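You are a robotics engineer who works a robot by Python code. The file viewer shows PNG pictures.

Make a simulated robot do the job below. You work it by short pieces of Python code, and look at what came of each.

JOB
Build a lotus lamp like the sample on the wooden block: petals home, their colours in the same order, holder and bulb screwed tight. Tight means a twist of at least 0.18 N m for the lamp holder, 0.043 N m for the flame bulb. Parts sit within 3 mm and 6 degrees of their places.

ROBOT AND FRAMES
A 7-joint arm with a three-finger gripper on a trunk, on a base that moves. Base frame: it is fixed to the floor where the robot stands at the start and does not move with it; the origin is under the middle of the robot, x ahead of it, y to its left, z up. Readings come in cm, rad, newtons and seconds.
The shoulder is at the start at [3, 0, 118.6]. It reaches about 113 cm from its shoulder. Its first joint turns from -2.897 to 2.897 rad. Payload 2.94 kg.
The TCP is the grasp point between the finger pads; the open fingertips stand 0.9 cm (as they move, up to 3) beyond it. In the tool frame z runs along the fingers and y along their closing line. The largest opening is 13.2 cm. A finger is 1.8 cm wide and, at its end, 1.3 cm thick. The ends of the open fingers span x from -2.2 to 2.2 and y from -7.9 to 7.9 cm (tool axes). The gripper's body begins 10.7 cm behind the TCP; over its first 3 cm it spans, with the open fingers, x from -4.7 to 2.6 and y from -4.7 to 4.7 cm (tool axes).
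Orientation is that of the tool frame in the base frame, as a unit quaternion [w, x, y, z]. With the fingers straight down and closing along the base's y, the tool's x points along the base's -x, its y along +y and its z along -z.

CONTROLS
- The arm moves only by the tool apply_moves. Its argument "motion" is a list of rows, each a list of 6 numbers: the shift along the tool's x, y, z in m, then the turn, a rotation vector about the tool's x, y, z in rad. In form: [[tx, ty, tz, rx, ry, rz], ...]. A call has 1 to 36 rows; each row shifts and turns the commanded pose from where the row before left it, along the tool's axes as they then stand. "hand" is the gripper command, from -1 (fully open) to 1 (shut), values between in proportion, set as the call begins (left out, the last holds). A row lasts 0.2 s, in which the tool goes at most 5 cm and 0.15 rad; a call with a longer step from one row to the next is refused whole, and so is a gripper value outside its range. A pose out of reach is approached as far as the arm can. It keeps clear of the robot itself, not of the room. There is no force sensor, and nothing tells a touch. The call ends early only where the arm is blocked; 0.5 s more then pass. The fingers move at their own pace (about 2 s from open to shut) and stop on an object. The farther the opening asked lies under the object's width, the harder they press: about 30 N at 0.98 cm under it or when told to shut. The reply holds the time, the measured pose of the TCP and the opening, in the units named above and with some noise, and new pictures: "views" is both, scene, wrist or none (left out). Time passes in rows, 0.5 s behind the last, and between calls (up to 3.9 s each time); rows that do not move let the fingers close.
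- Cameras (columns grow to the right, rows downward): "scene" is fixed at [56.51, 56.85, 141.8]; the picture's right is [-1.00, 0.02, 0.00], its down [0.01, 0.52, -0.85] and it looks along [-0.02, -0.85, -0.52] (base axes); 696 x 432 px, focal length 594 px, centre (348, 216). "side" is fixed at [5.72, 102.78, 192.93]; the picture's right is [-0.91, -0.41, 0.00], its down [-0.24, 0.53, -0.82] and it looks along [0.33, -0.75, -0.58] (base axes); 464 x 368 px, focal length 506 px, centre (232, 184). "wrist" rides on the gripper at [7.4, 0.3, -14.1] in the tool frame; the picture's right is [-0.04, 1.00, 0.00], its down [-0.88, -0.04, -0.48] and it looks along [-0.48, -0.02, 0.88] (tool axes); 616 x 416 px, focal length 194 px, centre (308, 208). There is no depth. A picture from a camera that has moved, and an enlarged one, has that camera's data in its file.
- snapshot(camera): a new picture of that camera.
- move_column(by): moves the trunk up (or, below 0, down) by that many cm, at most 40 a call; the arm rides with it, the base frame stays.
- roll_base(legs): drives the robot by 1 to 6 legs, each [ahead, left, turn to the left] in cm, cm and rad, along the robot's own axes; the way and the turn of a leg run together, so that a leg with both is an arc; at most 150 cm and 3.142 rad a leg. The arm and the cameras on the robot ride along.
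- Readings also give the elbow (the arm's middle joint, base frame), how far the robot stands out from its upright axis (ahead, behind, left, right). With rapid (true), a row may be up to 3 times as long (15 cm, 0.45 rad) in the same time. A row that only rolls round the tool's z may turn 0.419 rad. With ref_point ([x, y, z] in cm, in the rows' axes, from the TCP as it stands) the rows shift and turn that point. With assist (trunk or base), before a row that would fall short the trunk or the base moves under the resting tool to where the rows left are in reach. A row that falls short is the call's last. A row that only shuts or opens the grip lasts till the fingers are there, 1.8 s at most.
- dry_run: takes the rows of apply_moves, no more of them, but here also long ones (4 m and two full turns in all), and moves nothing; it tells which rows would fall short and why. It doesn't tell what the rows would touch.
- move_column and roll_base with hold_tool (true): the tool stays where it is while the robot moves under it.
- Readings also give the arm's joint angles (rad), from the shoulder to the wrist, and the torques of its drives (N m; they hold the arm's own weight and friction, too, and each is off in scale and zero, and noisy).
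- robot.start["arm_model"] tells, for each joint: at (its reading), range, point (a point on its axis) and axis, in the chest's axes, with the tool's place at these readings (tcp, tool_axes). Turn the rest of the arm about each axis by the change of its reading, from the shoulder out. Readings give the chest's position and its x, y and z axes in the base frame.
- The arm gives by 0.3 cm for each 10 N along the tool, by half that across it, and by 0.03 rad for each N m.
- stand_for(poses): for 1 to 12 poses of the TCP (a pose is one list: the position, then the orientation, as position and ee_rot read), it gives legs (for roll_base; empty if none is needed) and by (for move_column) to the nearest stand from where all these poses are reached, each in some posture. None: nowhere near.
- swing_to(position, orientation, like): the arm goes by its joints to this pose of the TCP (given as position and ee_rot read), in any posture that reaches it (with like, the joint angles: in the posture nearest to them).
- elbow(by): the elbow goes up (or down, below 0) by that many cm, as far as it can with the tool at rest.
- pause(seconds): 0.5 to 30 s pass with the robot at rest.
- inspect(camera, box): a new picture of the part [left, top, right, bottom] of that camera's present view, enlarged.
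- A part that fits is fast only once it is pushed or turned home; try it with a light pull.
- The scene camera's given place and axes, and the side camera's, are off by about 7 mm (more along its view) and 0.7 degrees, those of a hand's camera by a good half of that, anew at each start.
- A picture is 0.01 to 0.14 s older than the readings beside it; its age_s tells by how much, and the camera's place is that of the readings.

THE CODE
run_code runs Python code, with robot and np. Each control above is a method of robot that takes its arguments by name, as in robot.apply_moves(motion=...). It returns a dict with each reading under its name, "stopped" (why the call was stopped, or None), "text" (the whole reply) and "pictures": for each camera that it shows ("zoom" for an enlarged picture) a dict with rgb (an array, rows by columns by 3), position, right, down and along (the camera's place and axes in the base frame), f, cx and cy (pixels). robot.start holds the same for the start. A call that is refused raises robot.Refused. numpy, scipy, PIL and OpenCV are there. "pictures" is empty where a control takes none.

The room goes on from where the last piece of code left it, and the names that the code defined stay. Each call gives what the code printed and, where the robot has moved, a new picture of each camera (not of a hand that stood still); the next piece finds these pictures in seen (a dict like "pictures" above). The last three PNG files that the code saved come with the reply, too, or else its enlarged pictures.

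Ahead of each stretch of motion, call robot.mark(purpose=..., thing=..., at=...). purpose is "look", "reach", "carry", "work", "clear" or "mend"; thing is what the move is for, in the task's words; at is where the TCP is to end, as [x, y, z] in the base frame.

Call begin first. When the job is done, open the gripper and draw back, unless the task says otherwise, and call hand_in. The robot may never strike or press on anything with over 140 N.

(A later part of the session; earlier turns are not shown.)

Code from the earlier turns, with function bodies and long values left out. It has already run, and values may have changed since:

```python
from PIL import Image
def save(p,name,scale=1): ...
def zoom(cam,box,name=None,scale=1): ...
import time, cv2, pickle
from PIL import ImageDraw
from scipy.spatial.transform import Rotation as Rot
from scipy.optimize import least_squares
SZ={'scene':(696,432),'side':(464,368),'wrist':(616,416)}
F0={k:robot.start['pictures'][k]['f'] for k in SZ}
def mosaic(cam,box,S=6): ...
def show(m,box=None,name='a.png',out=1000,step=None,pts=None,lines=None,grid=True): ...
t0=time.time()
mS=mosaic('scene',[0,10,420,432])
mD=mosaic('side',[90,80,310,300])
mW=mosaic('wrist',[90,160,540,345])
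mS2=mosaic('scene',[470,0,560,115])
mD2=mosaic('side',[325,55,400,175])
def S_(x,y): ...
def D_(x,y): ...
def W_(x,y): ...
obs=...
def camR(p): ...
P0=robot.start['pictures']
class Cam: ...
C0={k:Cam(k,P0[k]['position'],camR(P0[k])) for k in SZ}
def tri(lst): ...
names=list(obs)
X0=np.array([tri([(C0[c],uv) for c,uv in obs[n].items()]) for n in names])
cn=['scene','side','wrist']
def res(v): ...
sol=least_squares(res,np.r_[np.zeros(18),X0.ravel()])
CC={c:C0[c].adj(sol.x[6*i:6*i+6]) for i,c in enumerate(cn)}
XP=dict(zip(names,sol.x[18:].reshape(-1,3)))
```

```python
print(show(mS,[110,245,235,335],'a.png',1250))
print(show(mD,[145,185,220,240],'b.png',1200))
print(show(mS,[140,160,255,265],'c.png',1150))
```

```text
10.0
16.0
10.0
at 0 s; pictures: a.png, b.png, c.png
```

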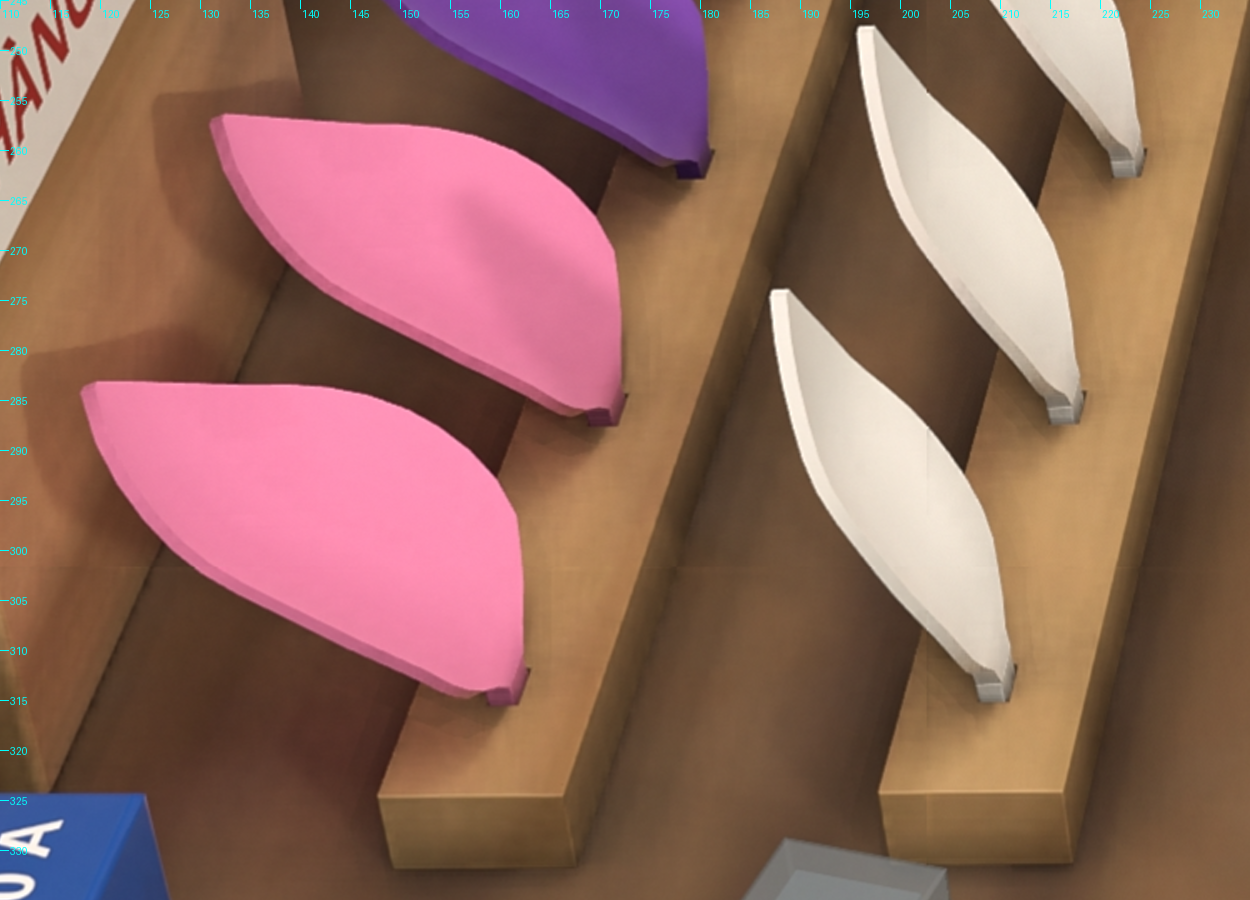

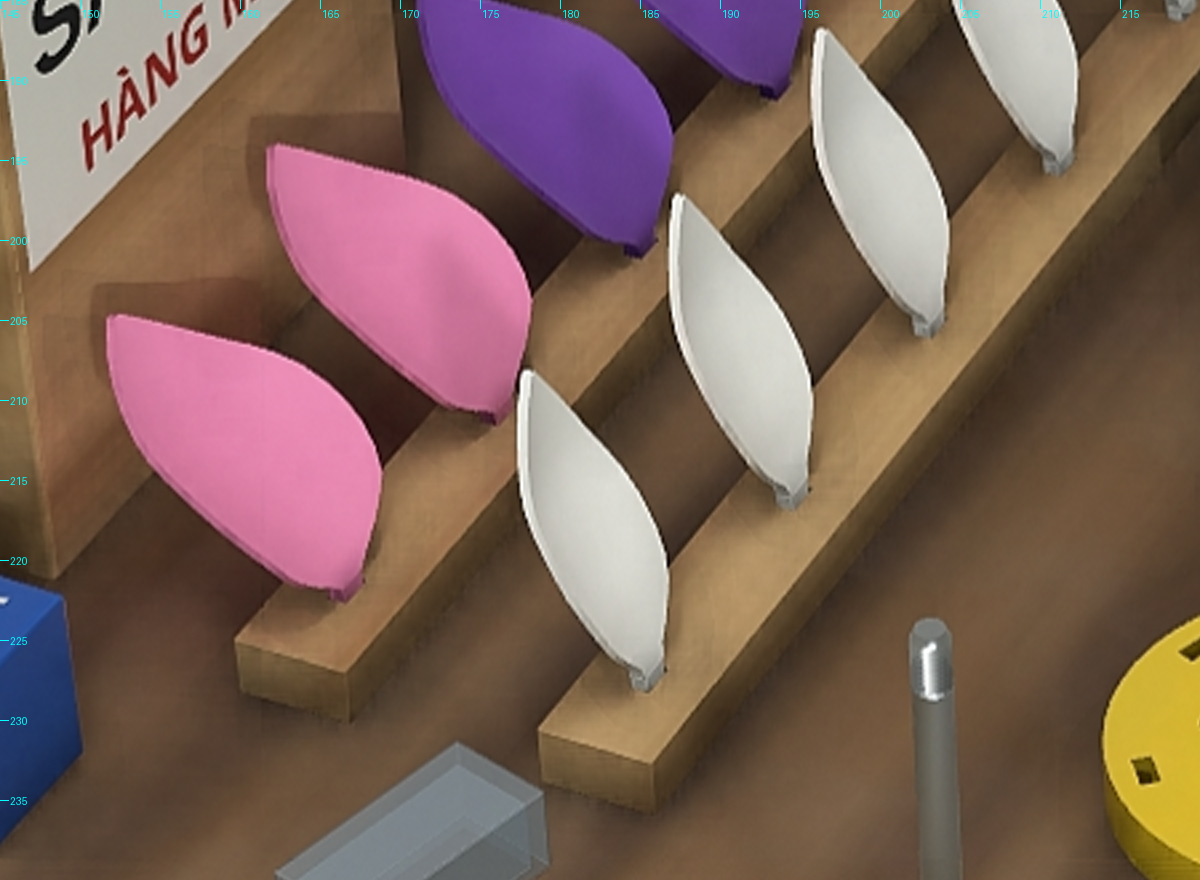

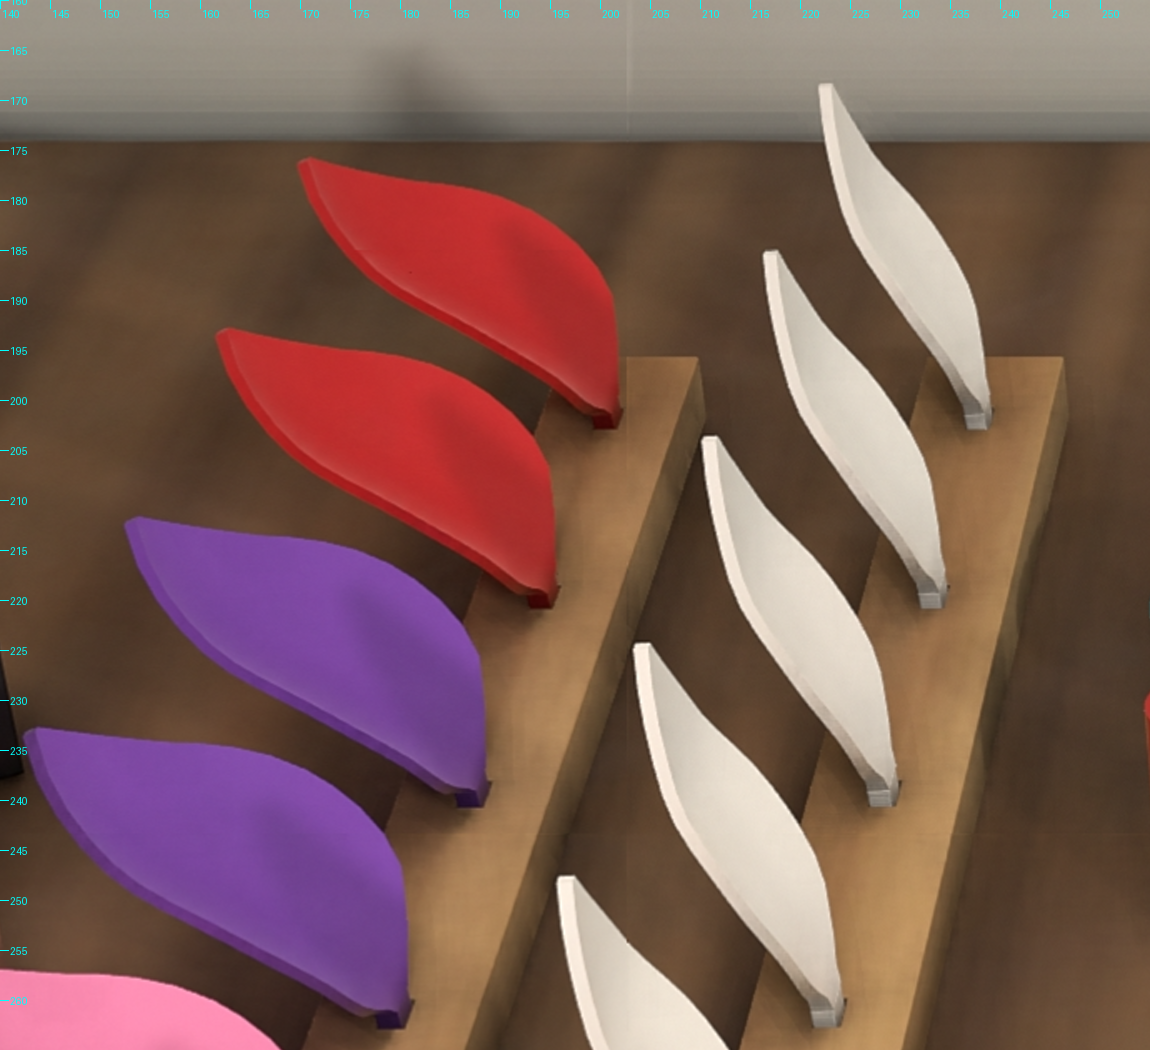

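```python
def px(box,k): return lambda x,y: np.array([box[0]+(x+.5)/k,box[1]+(y+.5)/k])
A=px([110,245],10); B=px([145,185],16); Cc=px([140,160],10)
sc,sd,wr=CC['scene'],CC['side'],CC['wrist']
def T(*l):
    X=tri(list(l)); return X,[np.round(c.proj(X)-uv,2).tolist() for c,uv in l]
print('rack corners')
print(T((sc,A(1063,791)),(sd,B(654,764))));print(T((sc,A(879,793)),(sd,B(539,730))));print(T((sc,A(1073,862)),(sd,B(656,811))))
print(T((sc,A(564,796)),(sd,B(348,673))));print(T((sc,A(378,796)),(sd,B(235,639))))
print('white tips')
print(T((sc,A(787,291)),(sd,B(531,371)),(wr,W_(1029,861))))
print(T((sc,A(873,28)),(sd,B(683,196)),(wr,W_(843,866))))
print(T((sc,Cc(649,645)),(sd,B(825,30)),(wr,W_(659,871))))
print(T((sc,Cc(831,85)),(wr,W_(108,888))))
print('pink tips')
print(T((sc,A(97,383)),(sd,B(117,315))));print(T((sc,A(224,115)),(sd,B(277,145))))
zt=79.63
print('tab front corners white')
for a,b in [(A(979,701),A(1008,701)),(A(1049,423),A(1077,423)),(A(1114,177),A(1140,177)),(Cc(870,807),Cc(895,807)),(Cc(920,608),Cc(943,608)),(Cc(966,430),Cc(988,430))]:
    print(sc.onz(a,zt),sc.onz(b,zt))
print('tab front corners col')
for a,b in [(A(488,705),A(516,705)),(A(589,426),A(615,426)),(A(678,179),A(703,179)),(Cc(458,807),Cc(483,807)),(Cc(529,608),Cc(552,608)),(Cc(594,429),Cc(616,429))]:
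    print(sc.onz(a,zt),sc.onz(b,zt))
print('slot far corner',sc.onz(A(1017,665),zt),sc.onz(A(1009,702),zt))
print('wrist tab'); print(wr.onz(W_(109,660),zt),wr.onz(W_(133,660),zt),wr.onz(W_(953,635),zt),wr.onz(W_(974,634),zt))
print('yellow slot corners', [sc.onz(S_(*p),79.54) for p in [(363,885),(385,884),(389,910),(366,911)]])
print('yellow slot corners', [sc.onz(S_(*p),79.54) for p in [(440,954),(481,960),(474,976),(434,969)]])
def dia(c,uv1,uv2,X):
    return np.linalg.norm(uv1-uv2)*((X-c.pos)@c.R[:,2])/c.f
for n,a,b,dz in [('white',245,362,-.8),('white',283,319,0),('teal',121,342,0),('teal',212,250,0),('red',116,206,0),('red',140,181,0),('bulb',264,381,-3.5),('green',546,938,-1),('green',686,801,-.3),('green',724,761,0),('gold',621,805,-1.3),('gold',692,733,0),('holder',934,1063,0),('holder',969,1028,0),('yel',261,757,-1.2),('yel',433,584,0),('rod',484,537,-.3),('rod',490,530,0)]:
    print(n,round(dia(sc,S_(a,0),S_(b,0),XP[n]+[0,0,dz]),3))
```

```text
rack corners
(array([ 73.232, -11.981,  79.434]), [[0.0, 0.02], [0.0, -0.04]])
(array([ 76.005, -11.937,  79.484]), [[0.0, 0.01], [0.0, -0.02]])
(array([ 73.191, -11.823,  78.148]), [[-0.01, -0.08], [-0.02, 0.18]])
(array([ 80.8  , -12.061,  79.394]), [[0.0, 0.0], [0.0, -0.01]])
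(array([ 83.55 , -11.945,  79.546]), [[0.0, 0.01], [0.0, -0.02]])
white tips
(array([ 76.864, -14.293,  87.295]), [[-0.07, -0.06], [0.09, 0.07], [0.05, -0.09]])
(array([ 76.83 , -21.135,  87.285]), [[-0.05, -0.05], [0.05, 0.04], [0.04, -0.07]])
(array([ 76.787, -27.941,  87.305]), [[-0.03, -0.01], [0.07, 0.05], [0.01, 0.01]])
(array([ 76.695, -48.413,  87.329]), [[-0.01, -0.02], [0.01, -0.02]])
pink tips
(array([ 87.333, -14.386,  85.614]), [[0.01, 0.02], [-0.01, -0.04]])
(array([ 87.352, -21.333,  85.548]), [[0.02, 0.03], [-0.02, -0.08]])
tab front corners white
[ 74.793 -13.845  79.63 ] [ 74.345 -13.837  79.63 ]
[ 74.784 -20.695  79.63 ] [ 74.324 -20.687  79.63 ]
[ 74.721 -27.521  79.63 ] [ 74.269 -27.513  79.63 ]
[ 74.698 -34.348  79.63 ] [ 74.239 -34.342  79.63 ]
[ 74.687 -41.218  79.63 ] [ 74.242 -41.212  79.63 ]
[ 74.65  -48.013  79.63 ] [ 74.204 -48.007  79.63 ]
tab front corners col
[ 82.341 -13.893  79.63 ] [ 81.91  -13.885  79.63 ]
[ 82.306 -20.747  79.63 ] [ 81.881 -20.739  79.63 ]
[ 82.279 -27.582  79.63 ] [ 81.846 -27.575  79.63 ]
[ 82.251 -34.457  79.63 ] [ 81.794 -34.451  79.63 ]
[ 82.237 -41.316  79.63 ] [ 81.794 -41.31   79.63 ]
[ 82.201 -48.14   79.63 ] [ 81.755 -48.135  79.63 ]
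slot far corner [ 74.341 -14.677  79.63 ] [ 74.326 -13.813  79.63 ]
wrist tab
[ 74.08  -48.923  79.63 ] [ 74.13  -47.945  79.63 ] [ 74.32  -14.627  79.63 ] [ 74.303 -13.784  79.63 ]
yellow slot corners [array([ 63.073, -18.453,  79.54 ]), array([ 62.629, -18.477,  79.54 ]), array([ 62.505, -17.657,  79.54 ]), array([ 62.967, -17.634,  79.54 ])]
yellow slot corners [array([ 61.421, -16.28 ,  79.54 ]), array([ 60.598, -16.082,  79.54 ]), array([ 60.72, -15.6 ,  79.54]), array([ 61.52 , -15.826,  79.54 ])]
white 3.013
white 0.924
teal 5.271
teal 0.906
red 2.026
red 0.923
bulb 2.563
green 9.647
green 2.821
green 0.906
gold 4.172
gold 0.924
holder 2.819
holder 1.289
yel 10.087
yel 3.051
rod 0.776
rod 0.584
at 0 s; pictures: none, as the robot has not moved
```

```python
print(show(mS,[0,10,110,230],'a.png',1320))
print(show(mD,[92,85,172,185],'b.png',1300))
z=robot.snapshot(camera='side')['pictures']['side']; save(z,'c.png',2.5)
```

```text
6.0
13.0
at 0 s; pictures: a.png, b.png, c.png
```

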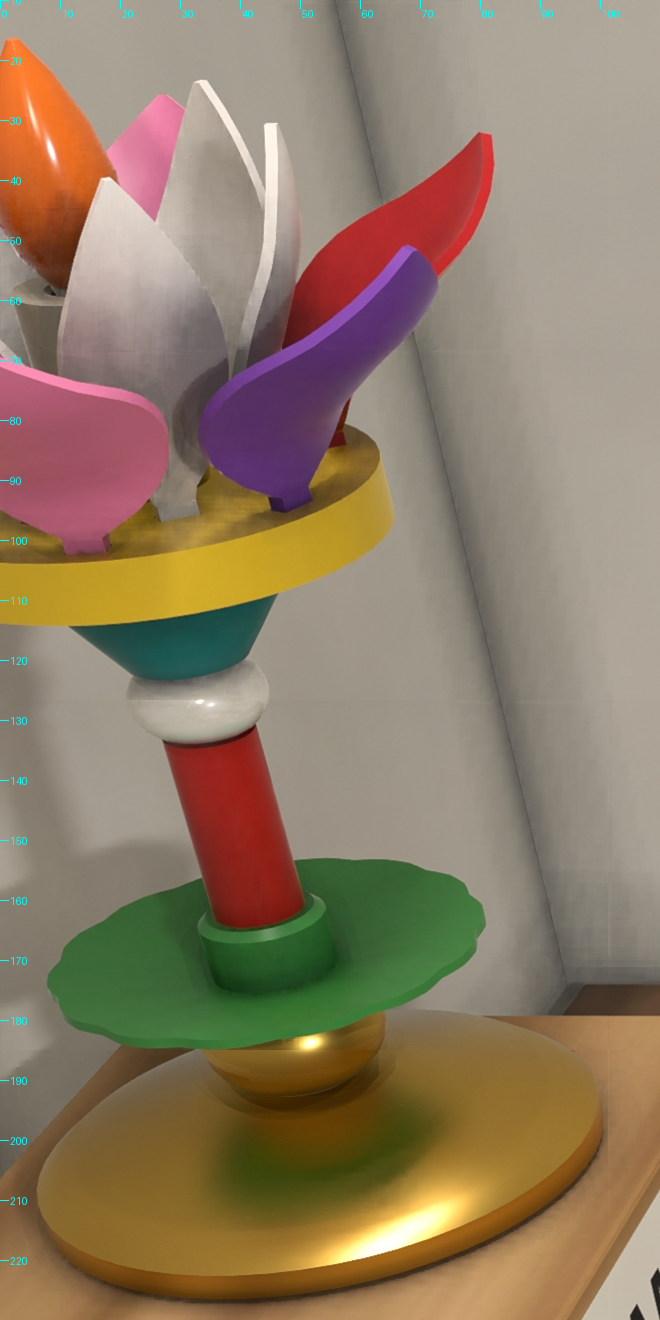

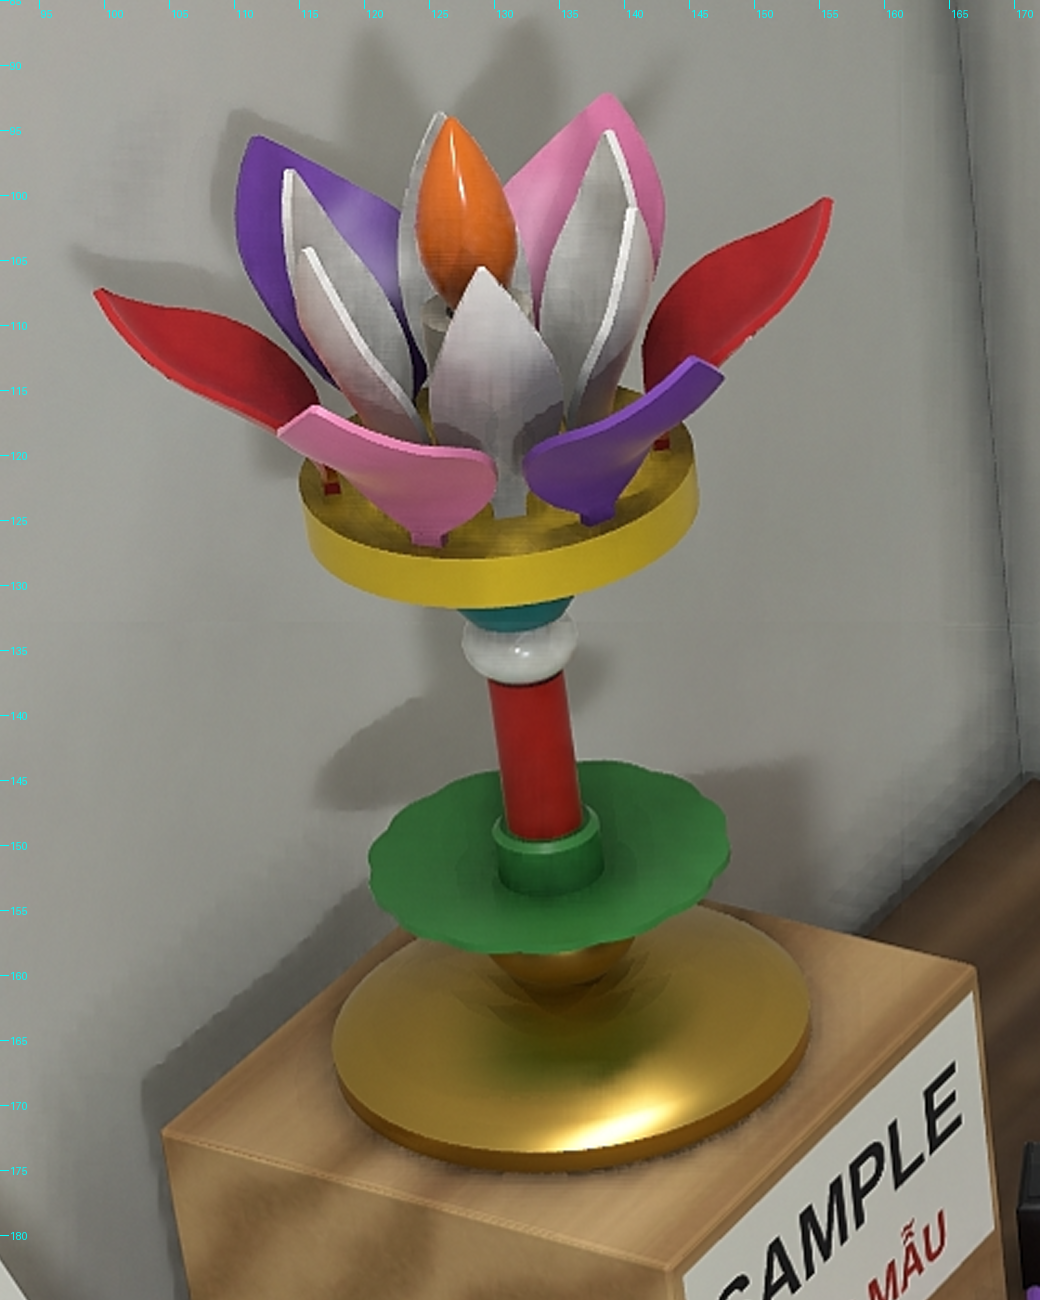

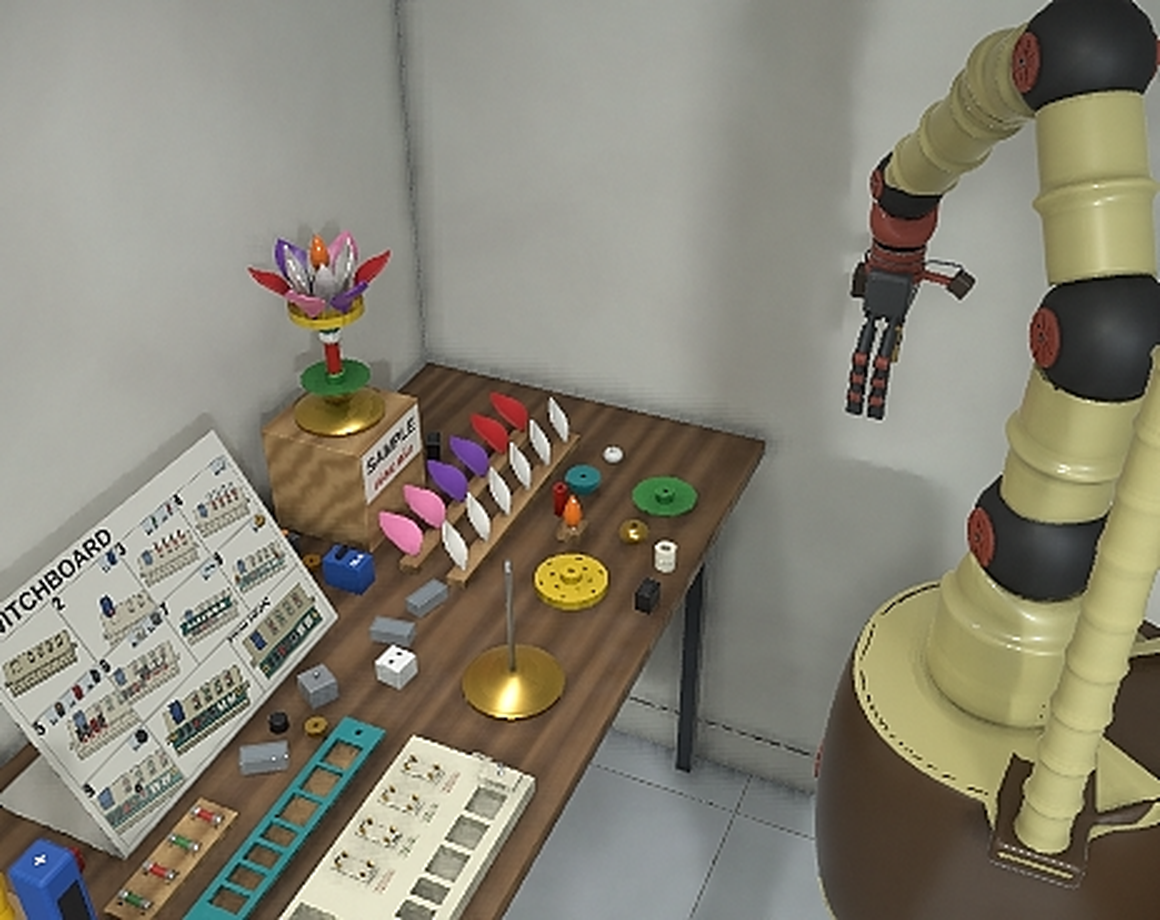

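```python
def q2R(q): return Rot.from_quat([q[1],q[2],q[3],q[0]]).as_matrix()
def R2q(R): q=Rot.from_matrix(R).as_quat(); return [q[3],q[0],q[1],q[2]]
p0=np.array(robot.start['position']); R0=q2R(robot.start['ee_rot'])
def onplane(c,uv,n,d):
    r=c.ray(uv); n=np.array(n,float); return c.pos+r*((d-c.pos@n)/(r@n))
tool=lambda X:(X-p0)@R0
E=px([470,0],8); G=px([325,55],8)
print('finger joints (tool frame)')
for p in [(301,180),(337,438),(314,576),(292,711),(265,842)]:
    print(tool(onplane(sc,E(*p),[1,0,0],25.89+2.35)))
for p in [(198,222),(182,350),(165,461),(163,607),(175,495)]:
    print(tool(onplane(sc,E(*p),[1,0,0],25.89+1.0)))
print('thumb pad'); 
for p in [(163,607),(244,608),(176,493),(258,493),(181,466),(264,466),(197,347),(282,347),(208,254),(293,254)]:
    print(tool(onplane(sc,E(*p),[0,1,0],-39.05-6.6)))
print('cam & bracket')
for p in [(360,450),(432,470),(360,428),(440,445)]: print(tool(onplane(sd,G(*p),[0,1,0],-39.05+.4)))
for p in [(474,518),(427,480),(523,457),(476,420)]: print(tool(onplane(sd,G(*p),[0,1,0],-39.05+1.3)))
print('base rod foot', sc.onz(px([240,270],6)(401,700),80.3))
d=sc.ray(px([240,270],6)(401,700)); t=(XP['rod'][1]-sc.pos[1])/d[1]; print(sc.pos+t*d)
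d=sd.ray(D_(351,1079)); t=(XP['rod'][1]-sd.pos[1])/d[1]; print(sd.pos+t*d)
AM=robot.start['arm_model']
def fk(q,chest=None):
    R=np.eye(3); t=np.zeros(3); pts=[];axs=[]
    for i in range(7):
        a=np.array(AM['axis'][i]); a=a/np.linalg.norm(a); p=np.array(AM['point'][i])
        pts.append(R@p+t); axs.append(R@a)
        Ri=Rot.from_rotvec(a*(q[i]-AM['at'][i])).as_matrix()
        t=R@(p-Ri@p)+t; R=R@Ri
    cp=np.array(chest if chest is not None else robot.start['chest position']); CA=np.array(robot.start['chest axes']).T
    return cp+CA@(R@np.array(AM['tcp'])+t), CA@R@np.array(AM['tool_axes']).T, cp+np.array(pts)@CA.T, np.array(axs)@CA.T
print(fk(robot.start['joint angles'])[:3])
for i in range(5):
    r=robot.snapshot(camera='wrist'); print({k:v for k,v in r.items() if k not in('pictures','text')}, r['pictures']['wrist']['position'])
```

```text
finger joints (tool frame)
[ -2.305   3.538 -11.164]
[-2.32   8.241 -7.562]
[-2.33   8.178 -4.889]
[-2.341  8.145 -2.2  ]
[-2.353  7.757  0.631]
[-0.97  -7.939 -7.48 ]
[-0.981 -7.786 -4.752]
[-0.991 -7.898 -2.255]
[-1.002 -6.42   0.591]
[-0.993 -6.729 -1.848]
thumb pad
[-0.951 -6.601  0.651]
[ 0.882 -6.601  0.678]
[-1.014 -6.596 -1.934]
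[ 0.814 -6.596 -1.931]
[-0.986 -6.595 -2.537]
[ 0.859 -6.595 -2.534]
[-0.997 -6.59  -5.15 ]
[ 0.867 -6.59  -5.149]
[-1.039 -6.586 -7.144]
[ 0.807 -6.586 -7.144]
cam & bracket
[  3.731   0.431 -15.604]
[  6.441   0.431 -15.304]
[  3.601   0.433 -16.49 ]
[  6.568   0.433 -16.362]
[  8.327   1.328 -14.116]
[  6.418   1.331 -15.31 ]
[  9.645   1.334 -16.888]
[  7.768   1.336 -18.026]
base rod foot [59.062  1.494 80.3  ]
[59.043  1.864 80.708]
[59.049  1.864 80.722]
(array([ 25.719, -38.811, 107.765]), array([[-1.   , -0.002, -0.   ],
       [-0.002,  1.   ,  0.   ],
       [ 0.   ,  0.   , -1.   ]]), array([[  3.065,  -0.043, 100.815],
       [  3.07 ,  -0.04 , 118.615],
       [  2.14 ,   1.545, 140.9  ],
       [  8.907, -10.034, 159.268],
       [ 15.256, -20.894, 153.458],
       [ 25.732, -38.813, 134.565],
       [ 25.73 , -38.817, 127.565]]))
{'stopped': None, 'taken': ''} [ 18.56 -38.64 121.57]
{'stopped': None, 'taken': ''} [ 18.56 -38.64 121.57]
{'stopped': None, 'taken': ''} [ 18.56 -38.64 121.57]
{'stopped': None, 'taken': ''} [ 18.56 -38.64 121.57]
{'stopped': None, 'taken': ''} [ 18.56 -38.64 121.57]
at 0 s; pictures: none, as the robot has not moved
```

```python
LOG=[]
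for i in range(5):
    r=robot.pause(seconds=0.5); LOG.append(r)
    w=robot.snapshot(camera='wrist')['pictures']['wrist']
    print(r['time'],r['position'],r['ee_rot'],r['finger_gap'],r['joint angles'],r['joint torques'],r['chest position'],w['position'],w['along'],w['right'])
```

```text
0.5 [25.9, -39.07, 107.83] [-0.002, 0.0, 1.0, 0.001] 13.19 [1.042, -0.082, 0.527, 1.861, 0.0, 0.836, -1.042] [-0.04, -17.31, -16.47, -10.5, 0.03, 0.15, -0.01] [0.31, -0.22, 118.51] [ 18.58 -38.67 121.62] [ 0.472 -0.018 -0.881] [0.043 0.999 0.003]
1.0 [25.9, -39.06, 107.82] [-0.002, 0.0, 1.0, 0.001] 13.19 [1.042, -0.082, 0.527, 1.861, 0.0, 0.836, -1.042] [0.17, -17.34, -16.27, -10.79, 0.03, 0.25, -0.06] [0.3, -0.22, 118.51] [ 18.58 -38.66 121.61] [ 0.472 -0.018 -0.881] [0.043 0.999 0.003]
1.5 [25.9, -39.06, 107.82] [-0.002, 0.0, 1.0, 0.001] 13.19 [1.042, -0.082, 0.527, 1.861, 0.0, 0.836, -1.042] [0.04, -17.2, -16.63, -11.07, 0.0, 0.16, -0.03] [0.3, -0.22, 118.51] [ 18.58 -38.66 121.61] [ 0.472 -0.018 -0.881] [0.043 0.999 0.003]
2.0 [25.9, -39.06, 107.82] [-0.002, 0.0, 1.0, 0.001] 13.19 [1.042, -0.082, 0.527, 1.861, 0.0, 0.836, -1.042] [0.19, -16.98, -16.18, -10.47, 0.09, 0.19, 0.0] [0.3, -0.22, 118.51] [ 18.58 -38.66 121.61] [ 0.472 -0.018 -0.881] [0.043 0.999 0.003]
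2.5 [25.9, -39.06, 107.82] [-0.002, 0.0, 1.0, 0.001] 13.19 [1.042, -0.082, 0.527, 1.861, 0.0, 0.836, -1.042] [0.15, -17.05, -16.48, -10.93, 0.02, 0.15, 0.0] [0.3, -0.22, 118.51] [ 18.58 -38.66 121.61] [ 0.472 -0.018 -0.881] [0.043 0.999 0.003]
at 3 s; pictures: scene, wrist, side
```

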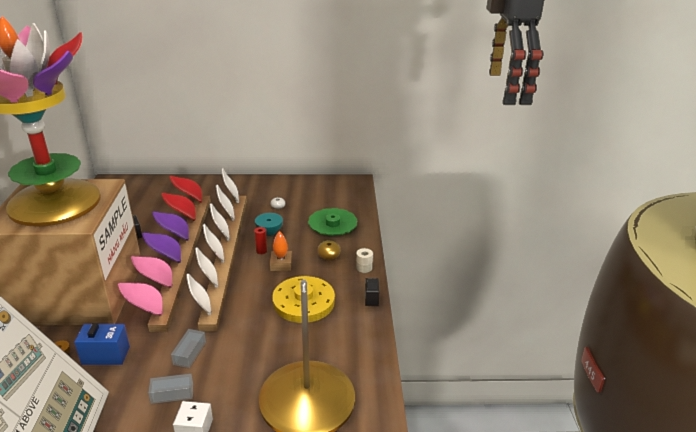

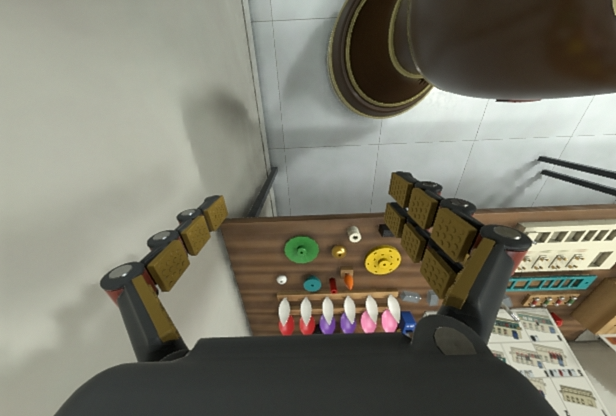

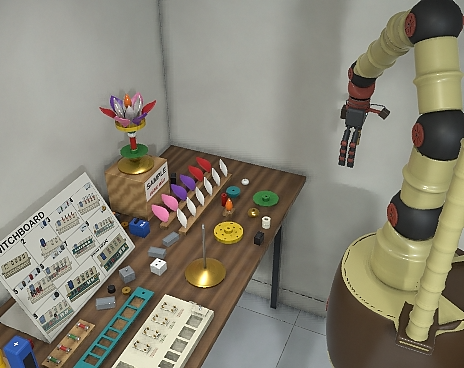

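```python
print('table far edge',sc.onz([373,174],78.1),sc.onz([100,174],78.1),'near edge',sc.onz([406,431],78.1))
print('wall foot',sc.onz([500,404],0))
RD=np.array([[-1,0,0],[0,1,0],[0,0,-1.]])
def Rz(a): return Rot.from_rotvec([0,0,a]).as_matrix()
def Rdown(yaw=0,ty=0,tx=0): return Rz(yaw)@RD@Rot.from_rotvec([0,ty,0]).as_matrix()@Rot.from_rotvec([tx,0,0]).as_matrix()
poses=[[85,-48.5,85]+R2q(Rdown()),[85,-48.5,98]+R2q(Rdown()),[77,-48.5,90]+R2q(Rdown(-1.57,0,0)),[49.7,-27.6,82]+R2q(Rdown()),[59,1.9,84]+R2q(Rdown()),[52,1.9,112]+R2q(Rdown()),[59,9,112]+R2q(Rdown())]
print(robot.stand_for(poses=poses))
# own IK check
lo=np.array(AM['range'])[:,0]; hi=np.array(AM['range'])[:,1]
def ik(p,R,base,q0=None,dz=0):
    Rb=Rz(base[2]); pl=Rb.T@(np.array(p)-[base[0],base[1],dz]); Rl=Rb.T@R
    q0=np.array(q0 if q0 is not None else [-np.arctan2(pl[1],pl[0]),.4,.5,1.3,0,.9,0])
    def f(q):
        a,b,_,_=fk(q); return np.r_[a-pl,30*Rot.from_matrix(b@Rl.T).as_rotvec(),0.02*(q-q0)]
    s=least_squares(f,np.clip(q0,lo+1e-3,hi-1e-3),bounds=(lo,hi)); return s.x,np.linalg.norm(s.fun[:6])
for base in [(10,-18,.55)]:
    for P in poses: print(P[:3],*ik(P[:3],q2R(P[3:]),base))
z=robot.snapshot(camera='wrist')['pictures']['wrist']; save(z,'a.png',2)
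z=zoom('scene',[400,150,696,432],'b.png',1.5)
```

```text
table far edge [ 45.665 -63.337  78.1  ] [107.492 -63.892  78.1  ] near edge [46.296  7.129 78.1  ]
wall foot [  4.675 -63.233   0.   ]
{'stopped': None, 'text': 'legs: [[22.5, -15.0, 0.0]]\nby: 0.0', 'legs': [[22.5, -15.0, 0.0]], 'by': 0.0, 'pictures': {}}
[85, -48.5, 85] [ 0.967  1.051  0.301  0.788  0.     1.002 -0.417] 3.235169256611029e-05
[85, -48.5, 98] [ 0.967  0.899  0.266  0.82   0.     1.158 -0.417] 3.229852350942892e-05
[77, -48.5, 90] [1.012 0.733 0.459 1.063 0.    0.887 1.108] 2.5465370424102783e-05
[49.7, -27.6, 82] [ 0.843  0.158  0.903  1.846  0.     0.235 -0.293] 3.056844768508361e-05
[59, 1.9, 84] [0.174 0.311 0.784 1.609 0.    0.437 0.376] 2.1005242909162148e-05
[52, 1.9, 112] [ 0.114 -0.168  0.521  1.861  0.     0.928  0.436] 1.767963875922882e-05
[59, 9, 112] [0.049 0.043 0.501 1.607 0.    0.991 0.502] 1.3437377149761027e-05
at 3 s; pictures: scene, wrist, side, a.png, b.png
```

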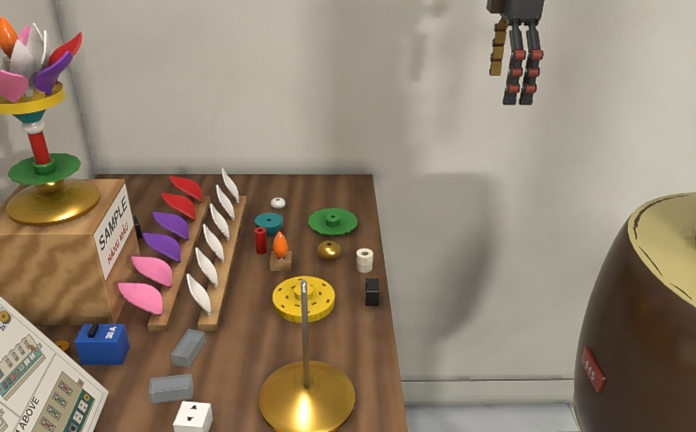

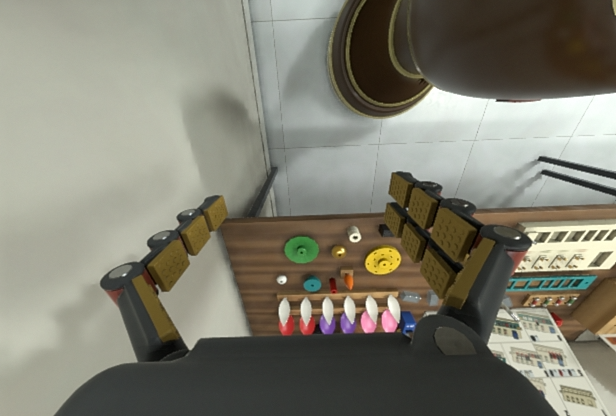

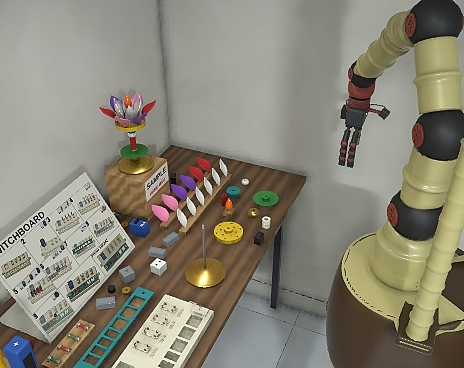

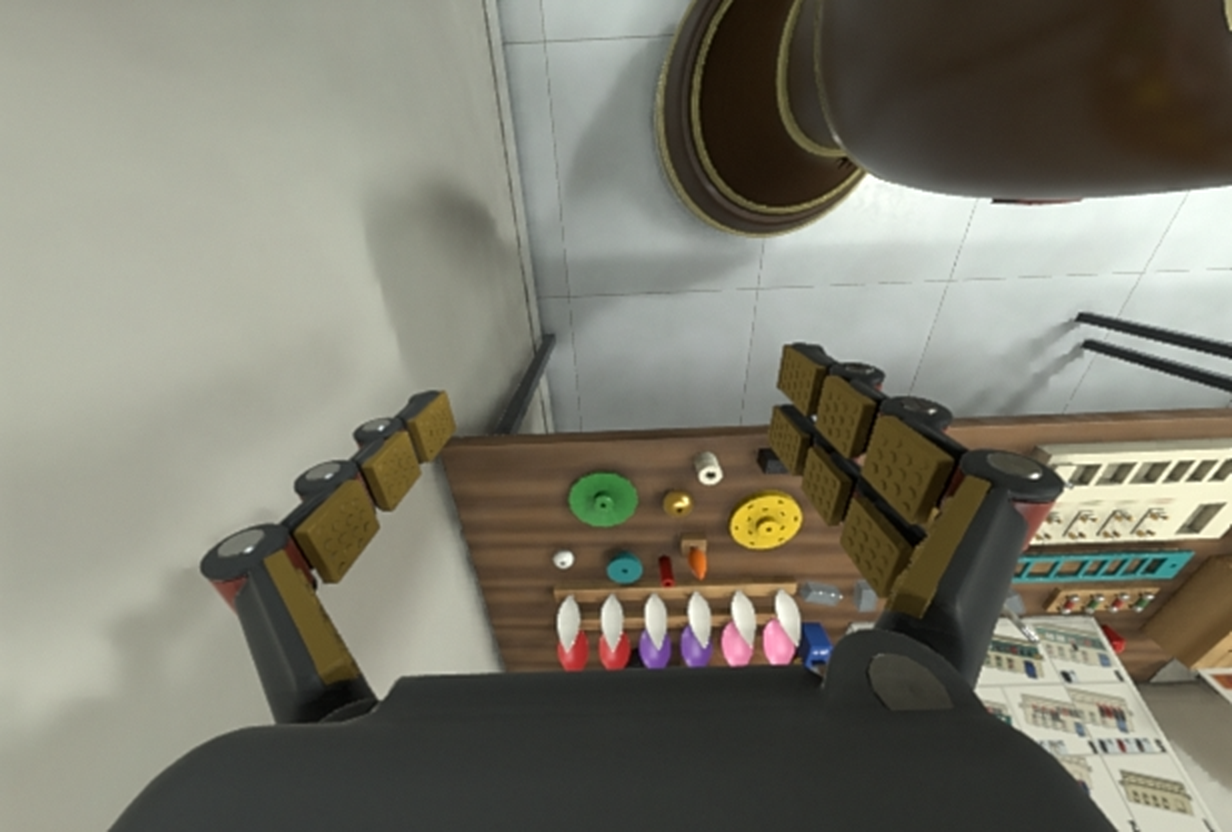

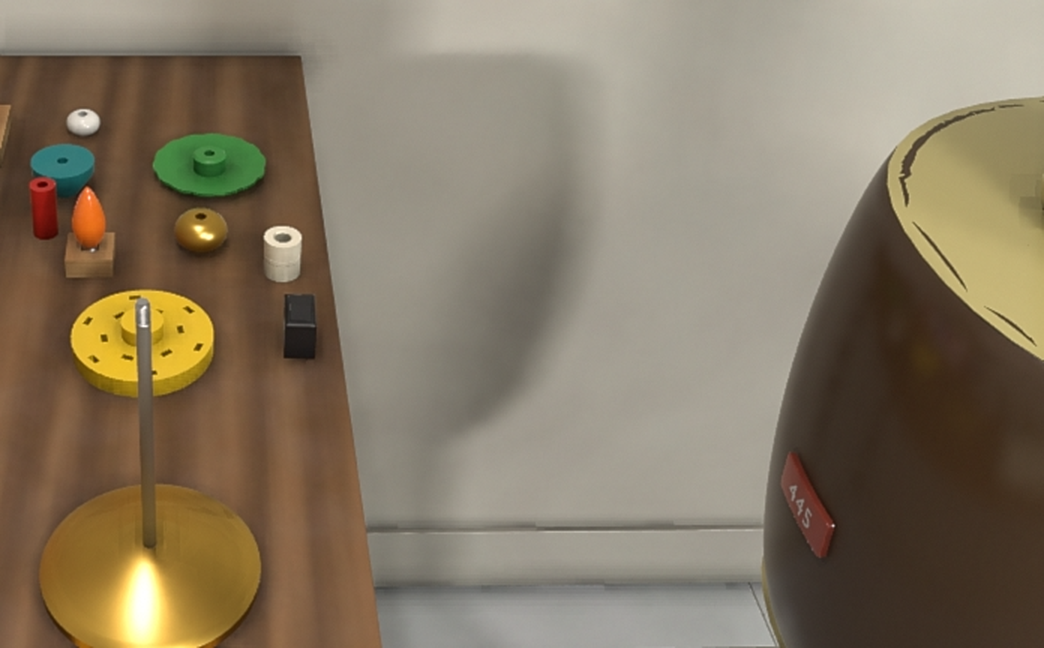

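```python
th=0.45; dxy=np.array([13,-17.])
Mx=np.array([[np.sin(th)/th,-(1-np.cos(th))/th],[(1-np.cos(th))/th,np.sin(th)/th]])
al=np.linalg.solve(Mx,dxy); print(al)
robot.mark(purpose='reach',thing='gold bead',at=[55.9,-31.3,81.8])
r=robot.roll_base(legs=[[float(al[0]),float(al[1]),th]]); print(r['text']); LOG.append(r)
w=robot.snapshot(camera='wrist')['pictures']['wrist']
Rm=q2R(r['ee_rot']); print((w['position']-np.array(r['position']))@Rm, Rm.T@camR(w))
print(R0.T@camR(P0['wrist']))
```

```text
[  8.955 -19.637]
time: 4.7
position: [53.36, -40.99, 107.5]
ee_rot: [-0.002, -0.223, 0.975, 0.0]
finger_gap: 13.19
joint angles: [1.042, -0.08, 0.527, 1.859, 0.0, 0.836, -1.042]
joint torques: [-0.45, -17.83, -16.07, -10.46, 0.06, 0.18, -0.01]
elbow: [25.49, -22.18, 159.2]
trunk travel left (down, up): [-25.0, 29.0]
robot x, y, heading: [13.27, -17.08, 0.449]
stands out: [32.2, 27.0, 27.0, 48.0]
chest position: [13.41, -17.32, 118.49]
chest axes: [[0.9002, 0.4355, -0.0023], [-0.4355, 0.9002, 0.0022], [0.003, -0.001, 1.0]]
[  7.352   0.17  -14.081] [[-0.042 -0.878 -0.476]
 [ 0.999 -0.039 -0.018]
 [-0.003 -0.476  0.879]]
[[-0.043 -0.878 -0.476]
 [ 0.999 -0.038 -0.02 ]
 [-0.    -0.477  0.879]]
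at 5 s; pictures: scene, wrist, side
```

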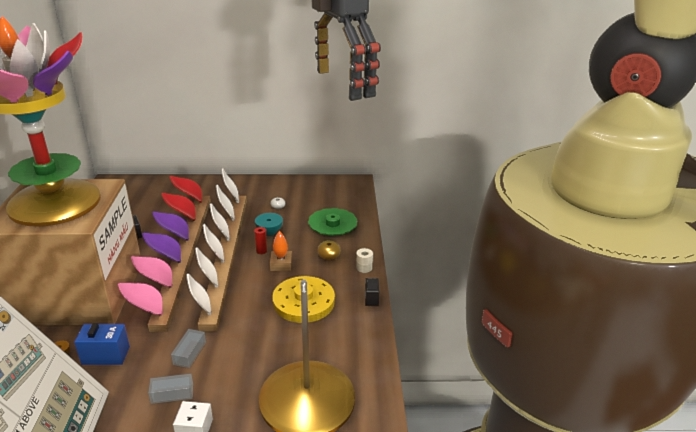

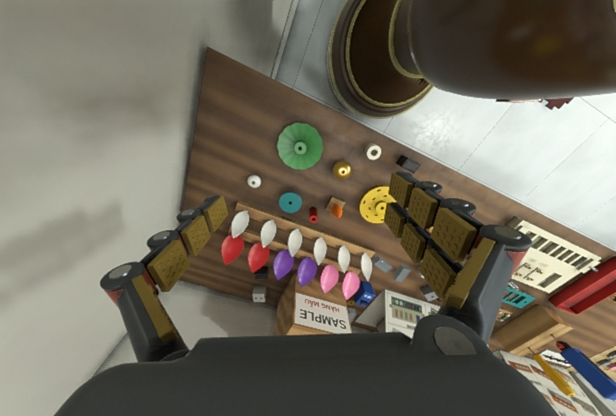

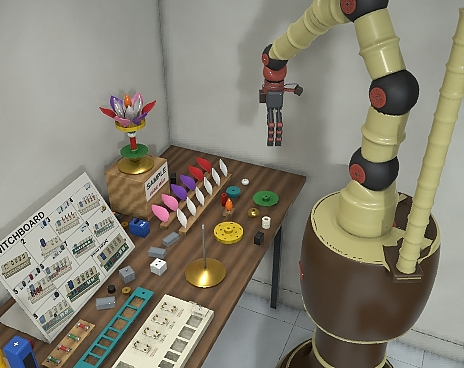

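```python
from scipy.ndimage import map_coordinates, gaussian_filter
def patch(cam,uv,S=6):
    W,H=SZ[cam]; w,h=W/S,H/S
    l=float(np.clip(uv[0]-w/2,0,W-w)); t=float(np.clip(uv[1]-h/2,0,H-h))
    return mosaic(cam,[l,t,l+w-1e-6,t+h-1e-6],S)
def samp(m,uv):
    if 'g' not in m: m['g']=cv2.GaussianBlur(m['rgb'].astype(np.float32),(0,0),0.8)
    x=(uv[...,0]-m['l'])*m['S']-.5; y=(uv[...,1]-m['t'])*m['S']-.5
    return np.stack([map_coordinates(m['g'][...,c],[y,x],order=1,mode='nearest') for c in range(3)],-1)
def snap(m,uv,nrm,rng=1.0,prior=0.0):
    st=0.5/m['S']; s=np.arange(-rng,rng+1e-9,st)
    P=uv[:,None,:]+s[None,:,None]*nrm[:,None,:]
    v=samp(m,P); g=np.linalg.norm(v[:,2:]-v[:,:-2],axis=-1); s=s[1:-1]
    gg=g*(1-prior*(s/rng)**2)
    i=np.clip(gg.argmax(1),1,len(s)-2); k=np.arange(len(uv))
    a,b,c=g[k,i-1],g[k,i],g[k,i+1]; d=np.clip(0.5*(a-c)/np.minimum(a-2*b+c,-1e-6),-1,1)
    return s[i]+d*st,b
def normals(uv,closed=True):
    t=np.roll(uv,-1,0)-np.roll(uv,1,0) if closed else np.gradient(uv,axis=0)
    n=np.c_[t[:,1],-t[:,0]]; return n/np.linalg.norm(n,axis=1,keepdims=True)
def circle(X,r,R=np.eye(3),n=60,a0=0,a1=None):
    a=np.linspace(0,2*np.pi,n,endpoint=False) if a1 is None else np.linspace(a0,a1,n)
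    return np.asarray(X)+r*np.c_[np.cos(a),np.sin(a),0*a]@R.T
def rect(X,ang,hr=0.23,ht=0.425,n=8):
    c=np.array([[hr,-ht],[hr,ht],[-hr,ht],[-hr,-ht],[hr,-ht]]); P=[]
    for i in range(4):
        for s in np.linspace(.15,.85,n): P.append(c[i]*(1-s)+c[i+1]*s)
    P=np.array(P); return np.asarray(X)+np.c_[P,0*P[:,0]]@Rz(ang).T
def fit2d(m,cam,P3,X,rng=1.5,isrect=False):
    uv=cam.proj(P3); n=normals(uv)
    if isrect:
        k=len(uv)//4; n=np.concatenate([normals(uv[i*k:(i+1)*k],False) for i in range(4)])
    # coarse search
    g=np.arange(-rng,rng+1e-9,1/6); D=np.stack(np.meshgrid(g,g),-1).reshape(-1,2)
    Q=uv[None]+D[:,None]; sco=np.sqrt(np.linalg.norm(samp(m,Q+n*.25)-samp(m,Q-n*.25),axis=-1)).mean(1)
    d=D[sco.argmax()]; e=0
    for it in range(3):
        s,b=snap(m,uv+d+e*n,n,0.5)
        A_=np.c_[n,np.ones(len(n))]
        x=least_squares(lambda x:(A_@x-s)*np.sqrt(np.minimum(b/np.median(b),1)),np.zeros(3),loss='cauchy',f_scale=0.05)
        d=d+x.x[:2]; e+=x.x[2]
    return cam.proj(X)+d,float(np.median(np.abs(x.fun))),e
Mn=np.mean([R0.T@camR(P0['wrist']),Rm.T@camR(w)],0); U,_,V=np.linalg.svd(Mn); Mn=U@V
On=np.array([7.4,0.3,-14.1])
def handpose(w=None):
    if w is None: w=robot.snapshot(camera='wrist')['pictures']['wrist']
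    R=camR(w)@Mn.T; return np.array(w['position'])-R@On,R
CAL={'scene':sol.x[0:6].copy(),'side':sol.x[6:12].copy(),'wrist':sol.x[12:18].copy()}
def wcam(p,R,cal=None):
    cal=CAL['wrist'] if cal is None else cal
    return Cam('wrist',p+R@(On+cal[:3]),R@Mn@Rot.from_rotvec(cal[3:]).as_matrix())
H0=handpose(P0['wrist']); CAL['wrist'][:3]=H0[1].T@CAL['wrist'][:3]
H1=handpose(); print(H0,H1)
mW1=mosaic('wrist',[200,110,420,335])
w1=wcam(*H1)
show(mW1,[235,115,400,230],'a.png',1320,pts=[w1.proj(XP[n]) for n in XP])
show(mW1,[210,200,390,310],'b.png',1440)
```

```text
(array([ 25.908, -38.935, 107.443]), array([[-1.   ,  0.   , -0.004],
       [ 0.   ,  1.   ,  0.001],
       [ 0.004,  0.001, -1.   ]])) (array([ 53.446, -41.067, 107.478]), array([[-0.9  , -0.435, -0.005],
       [-0.435,  0.9  ,  0.   ],
       [ 0.004,  0.002, -1.   ]]))
at 5 s; pictures: a.png, b.png
```

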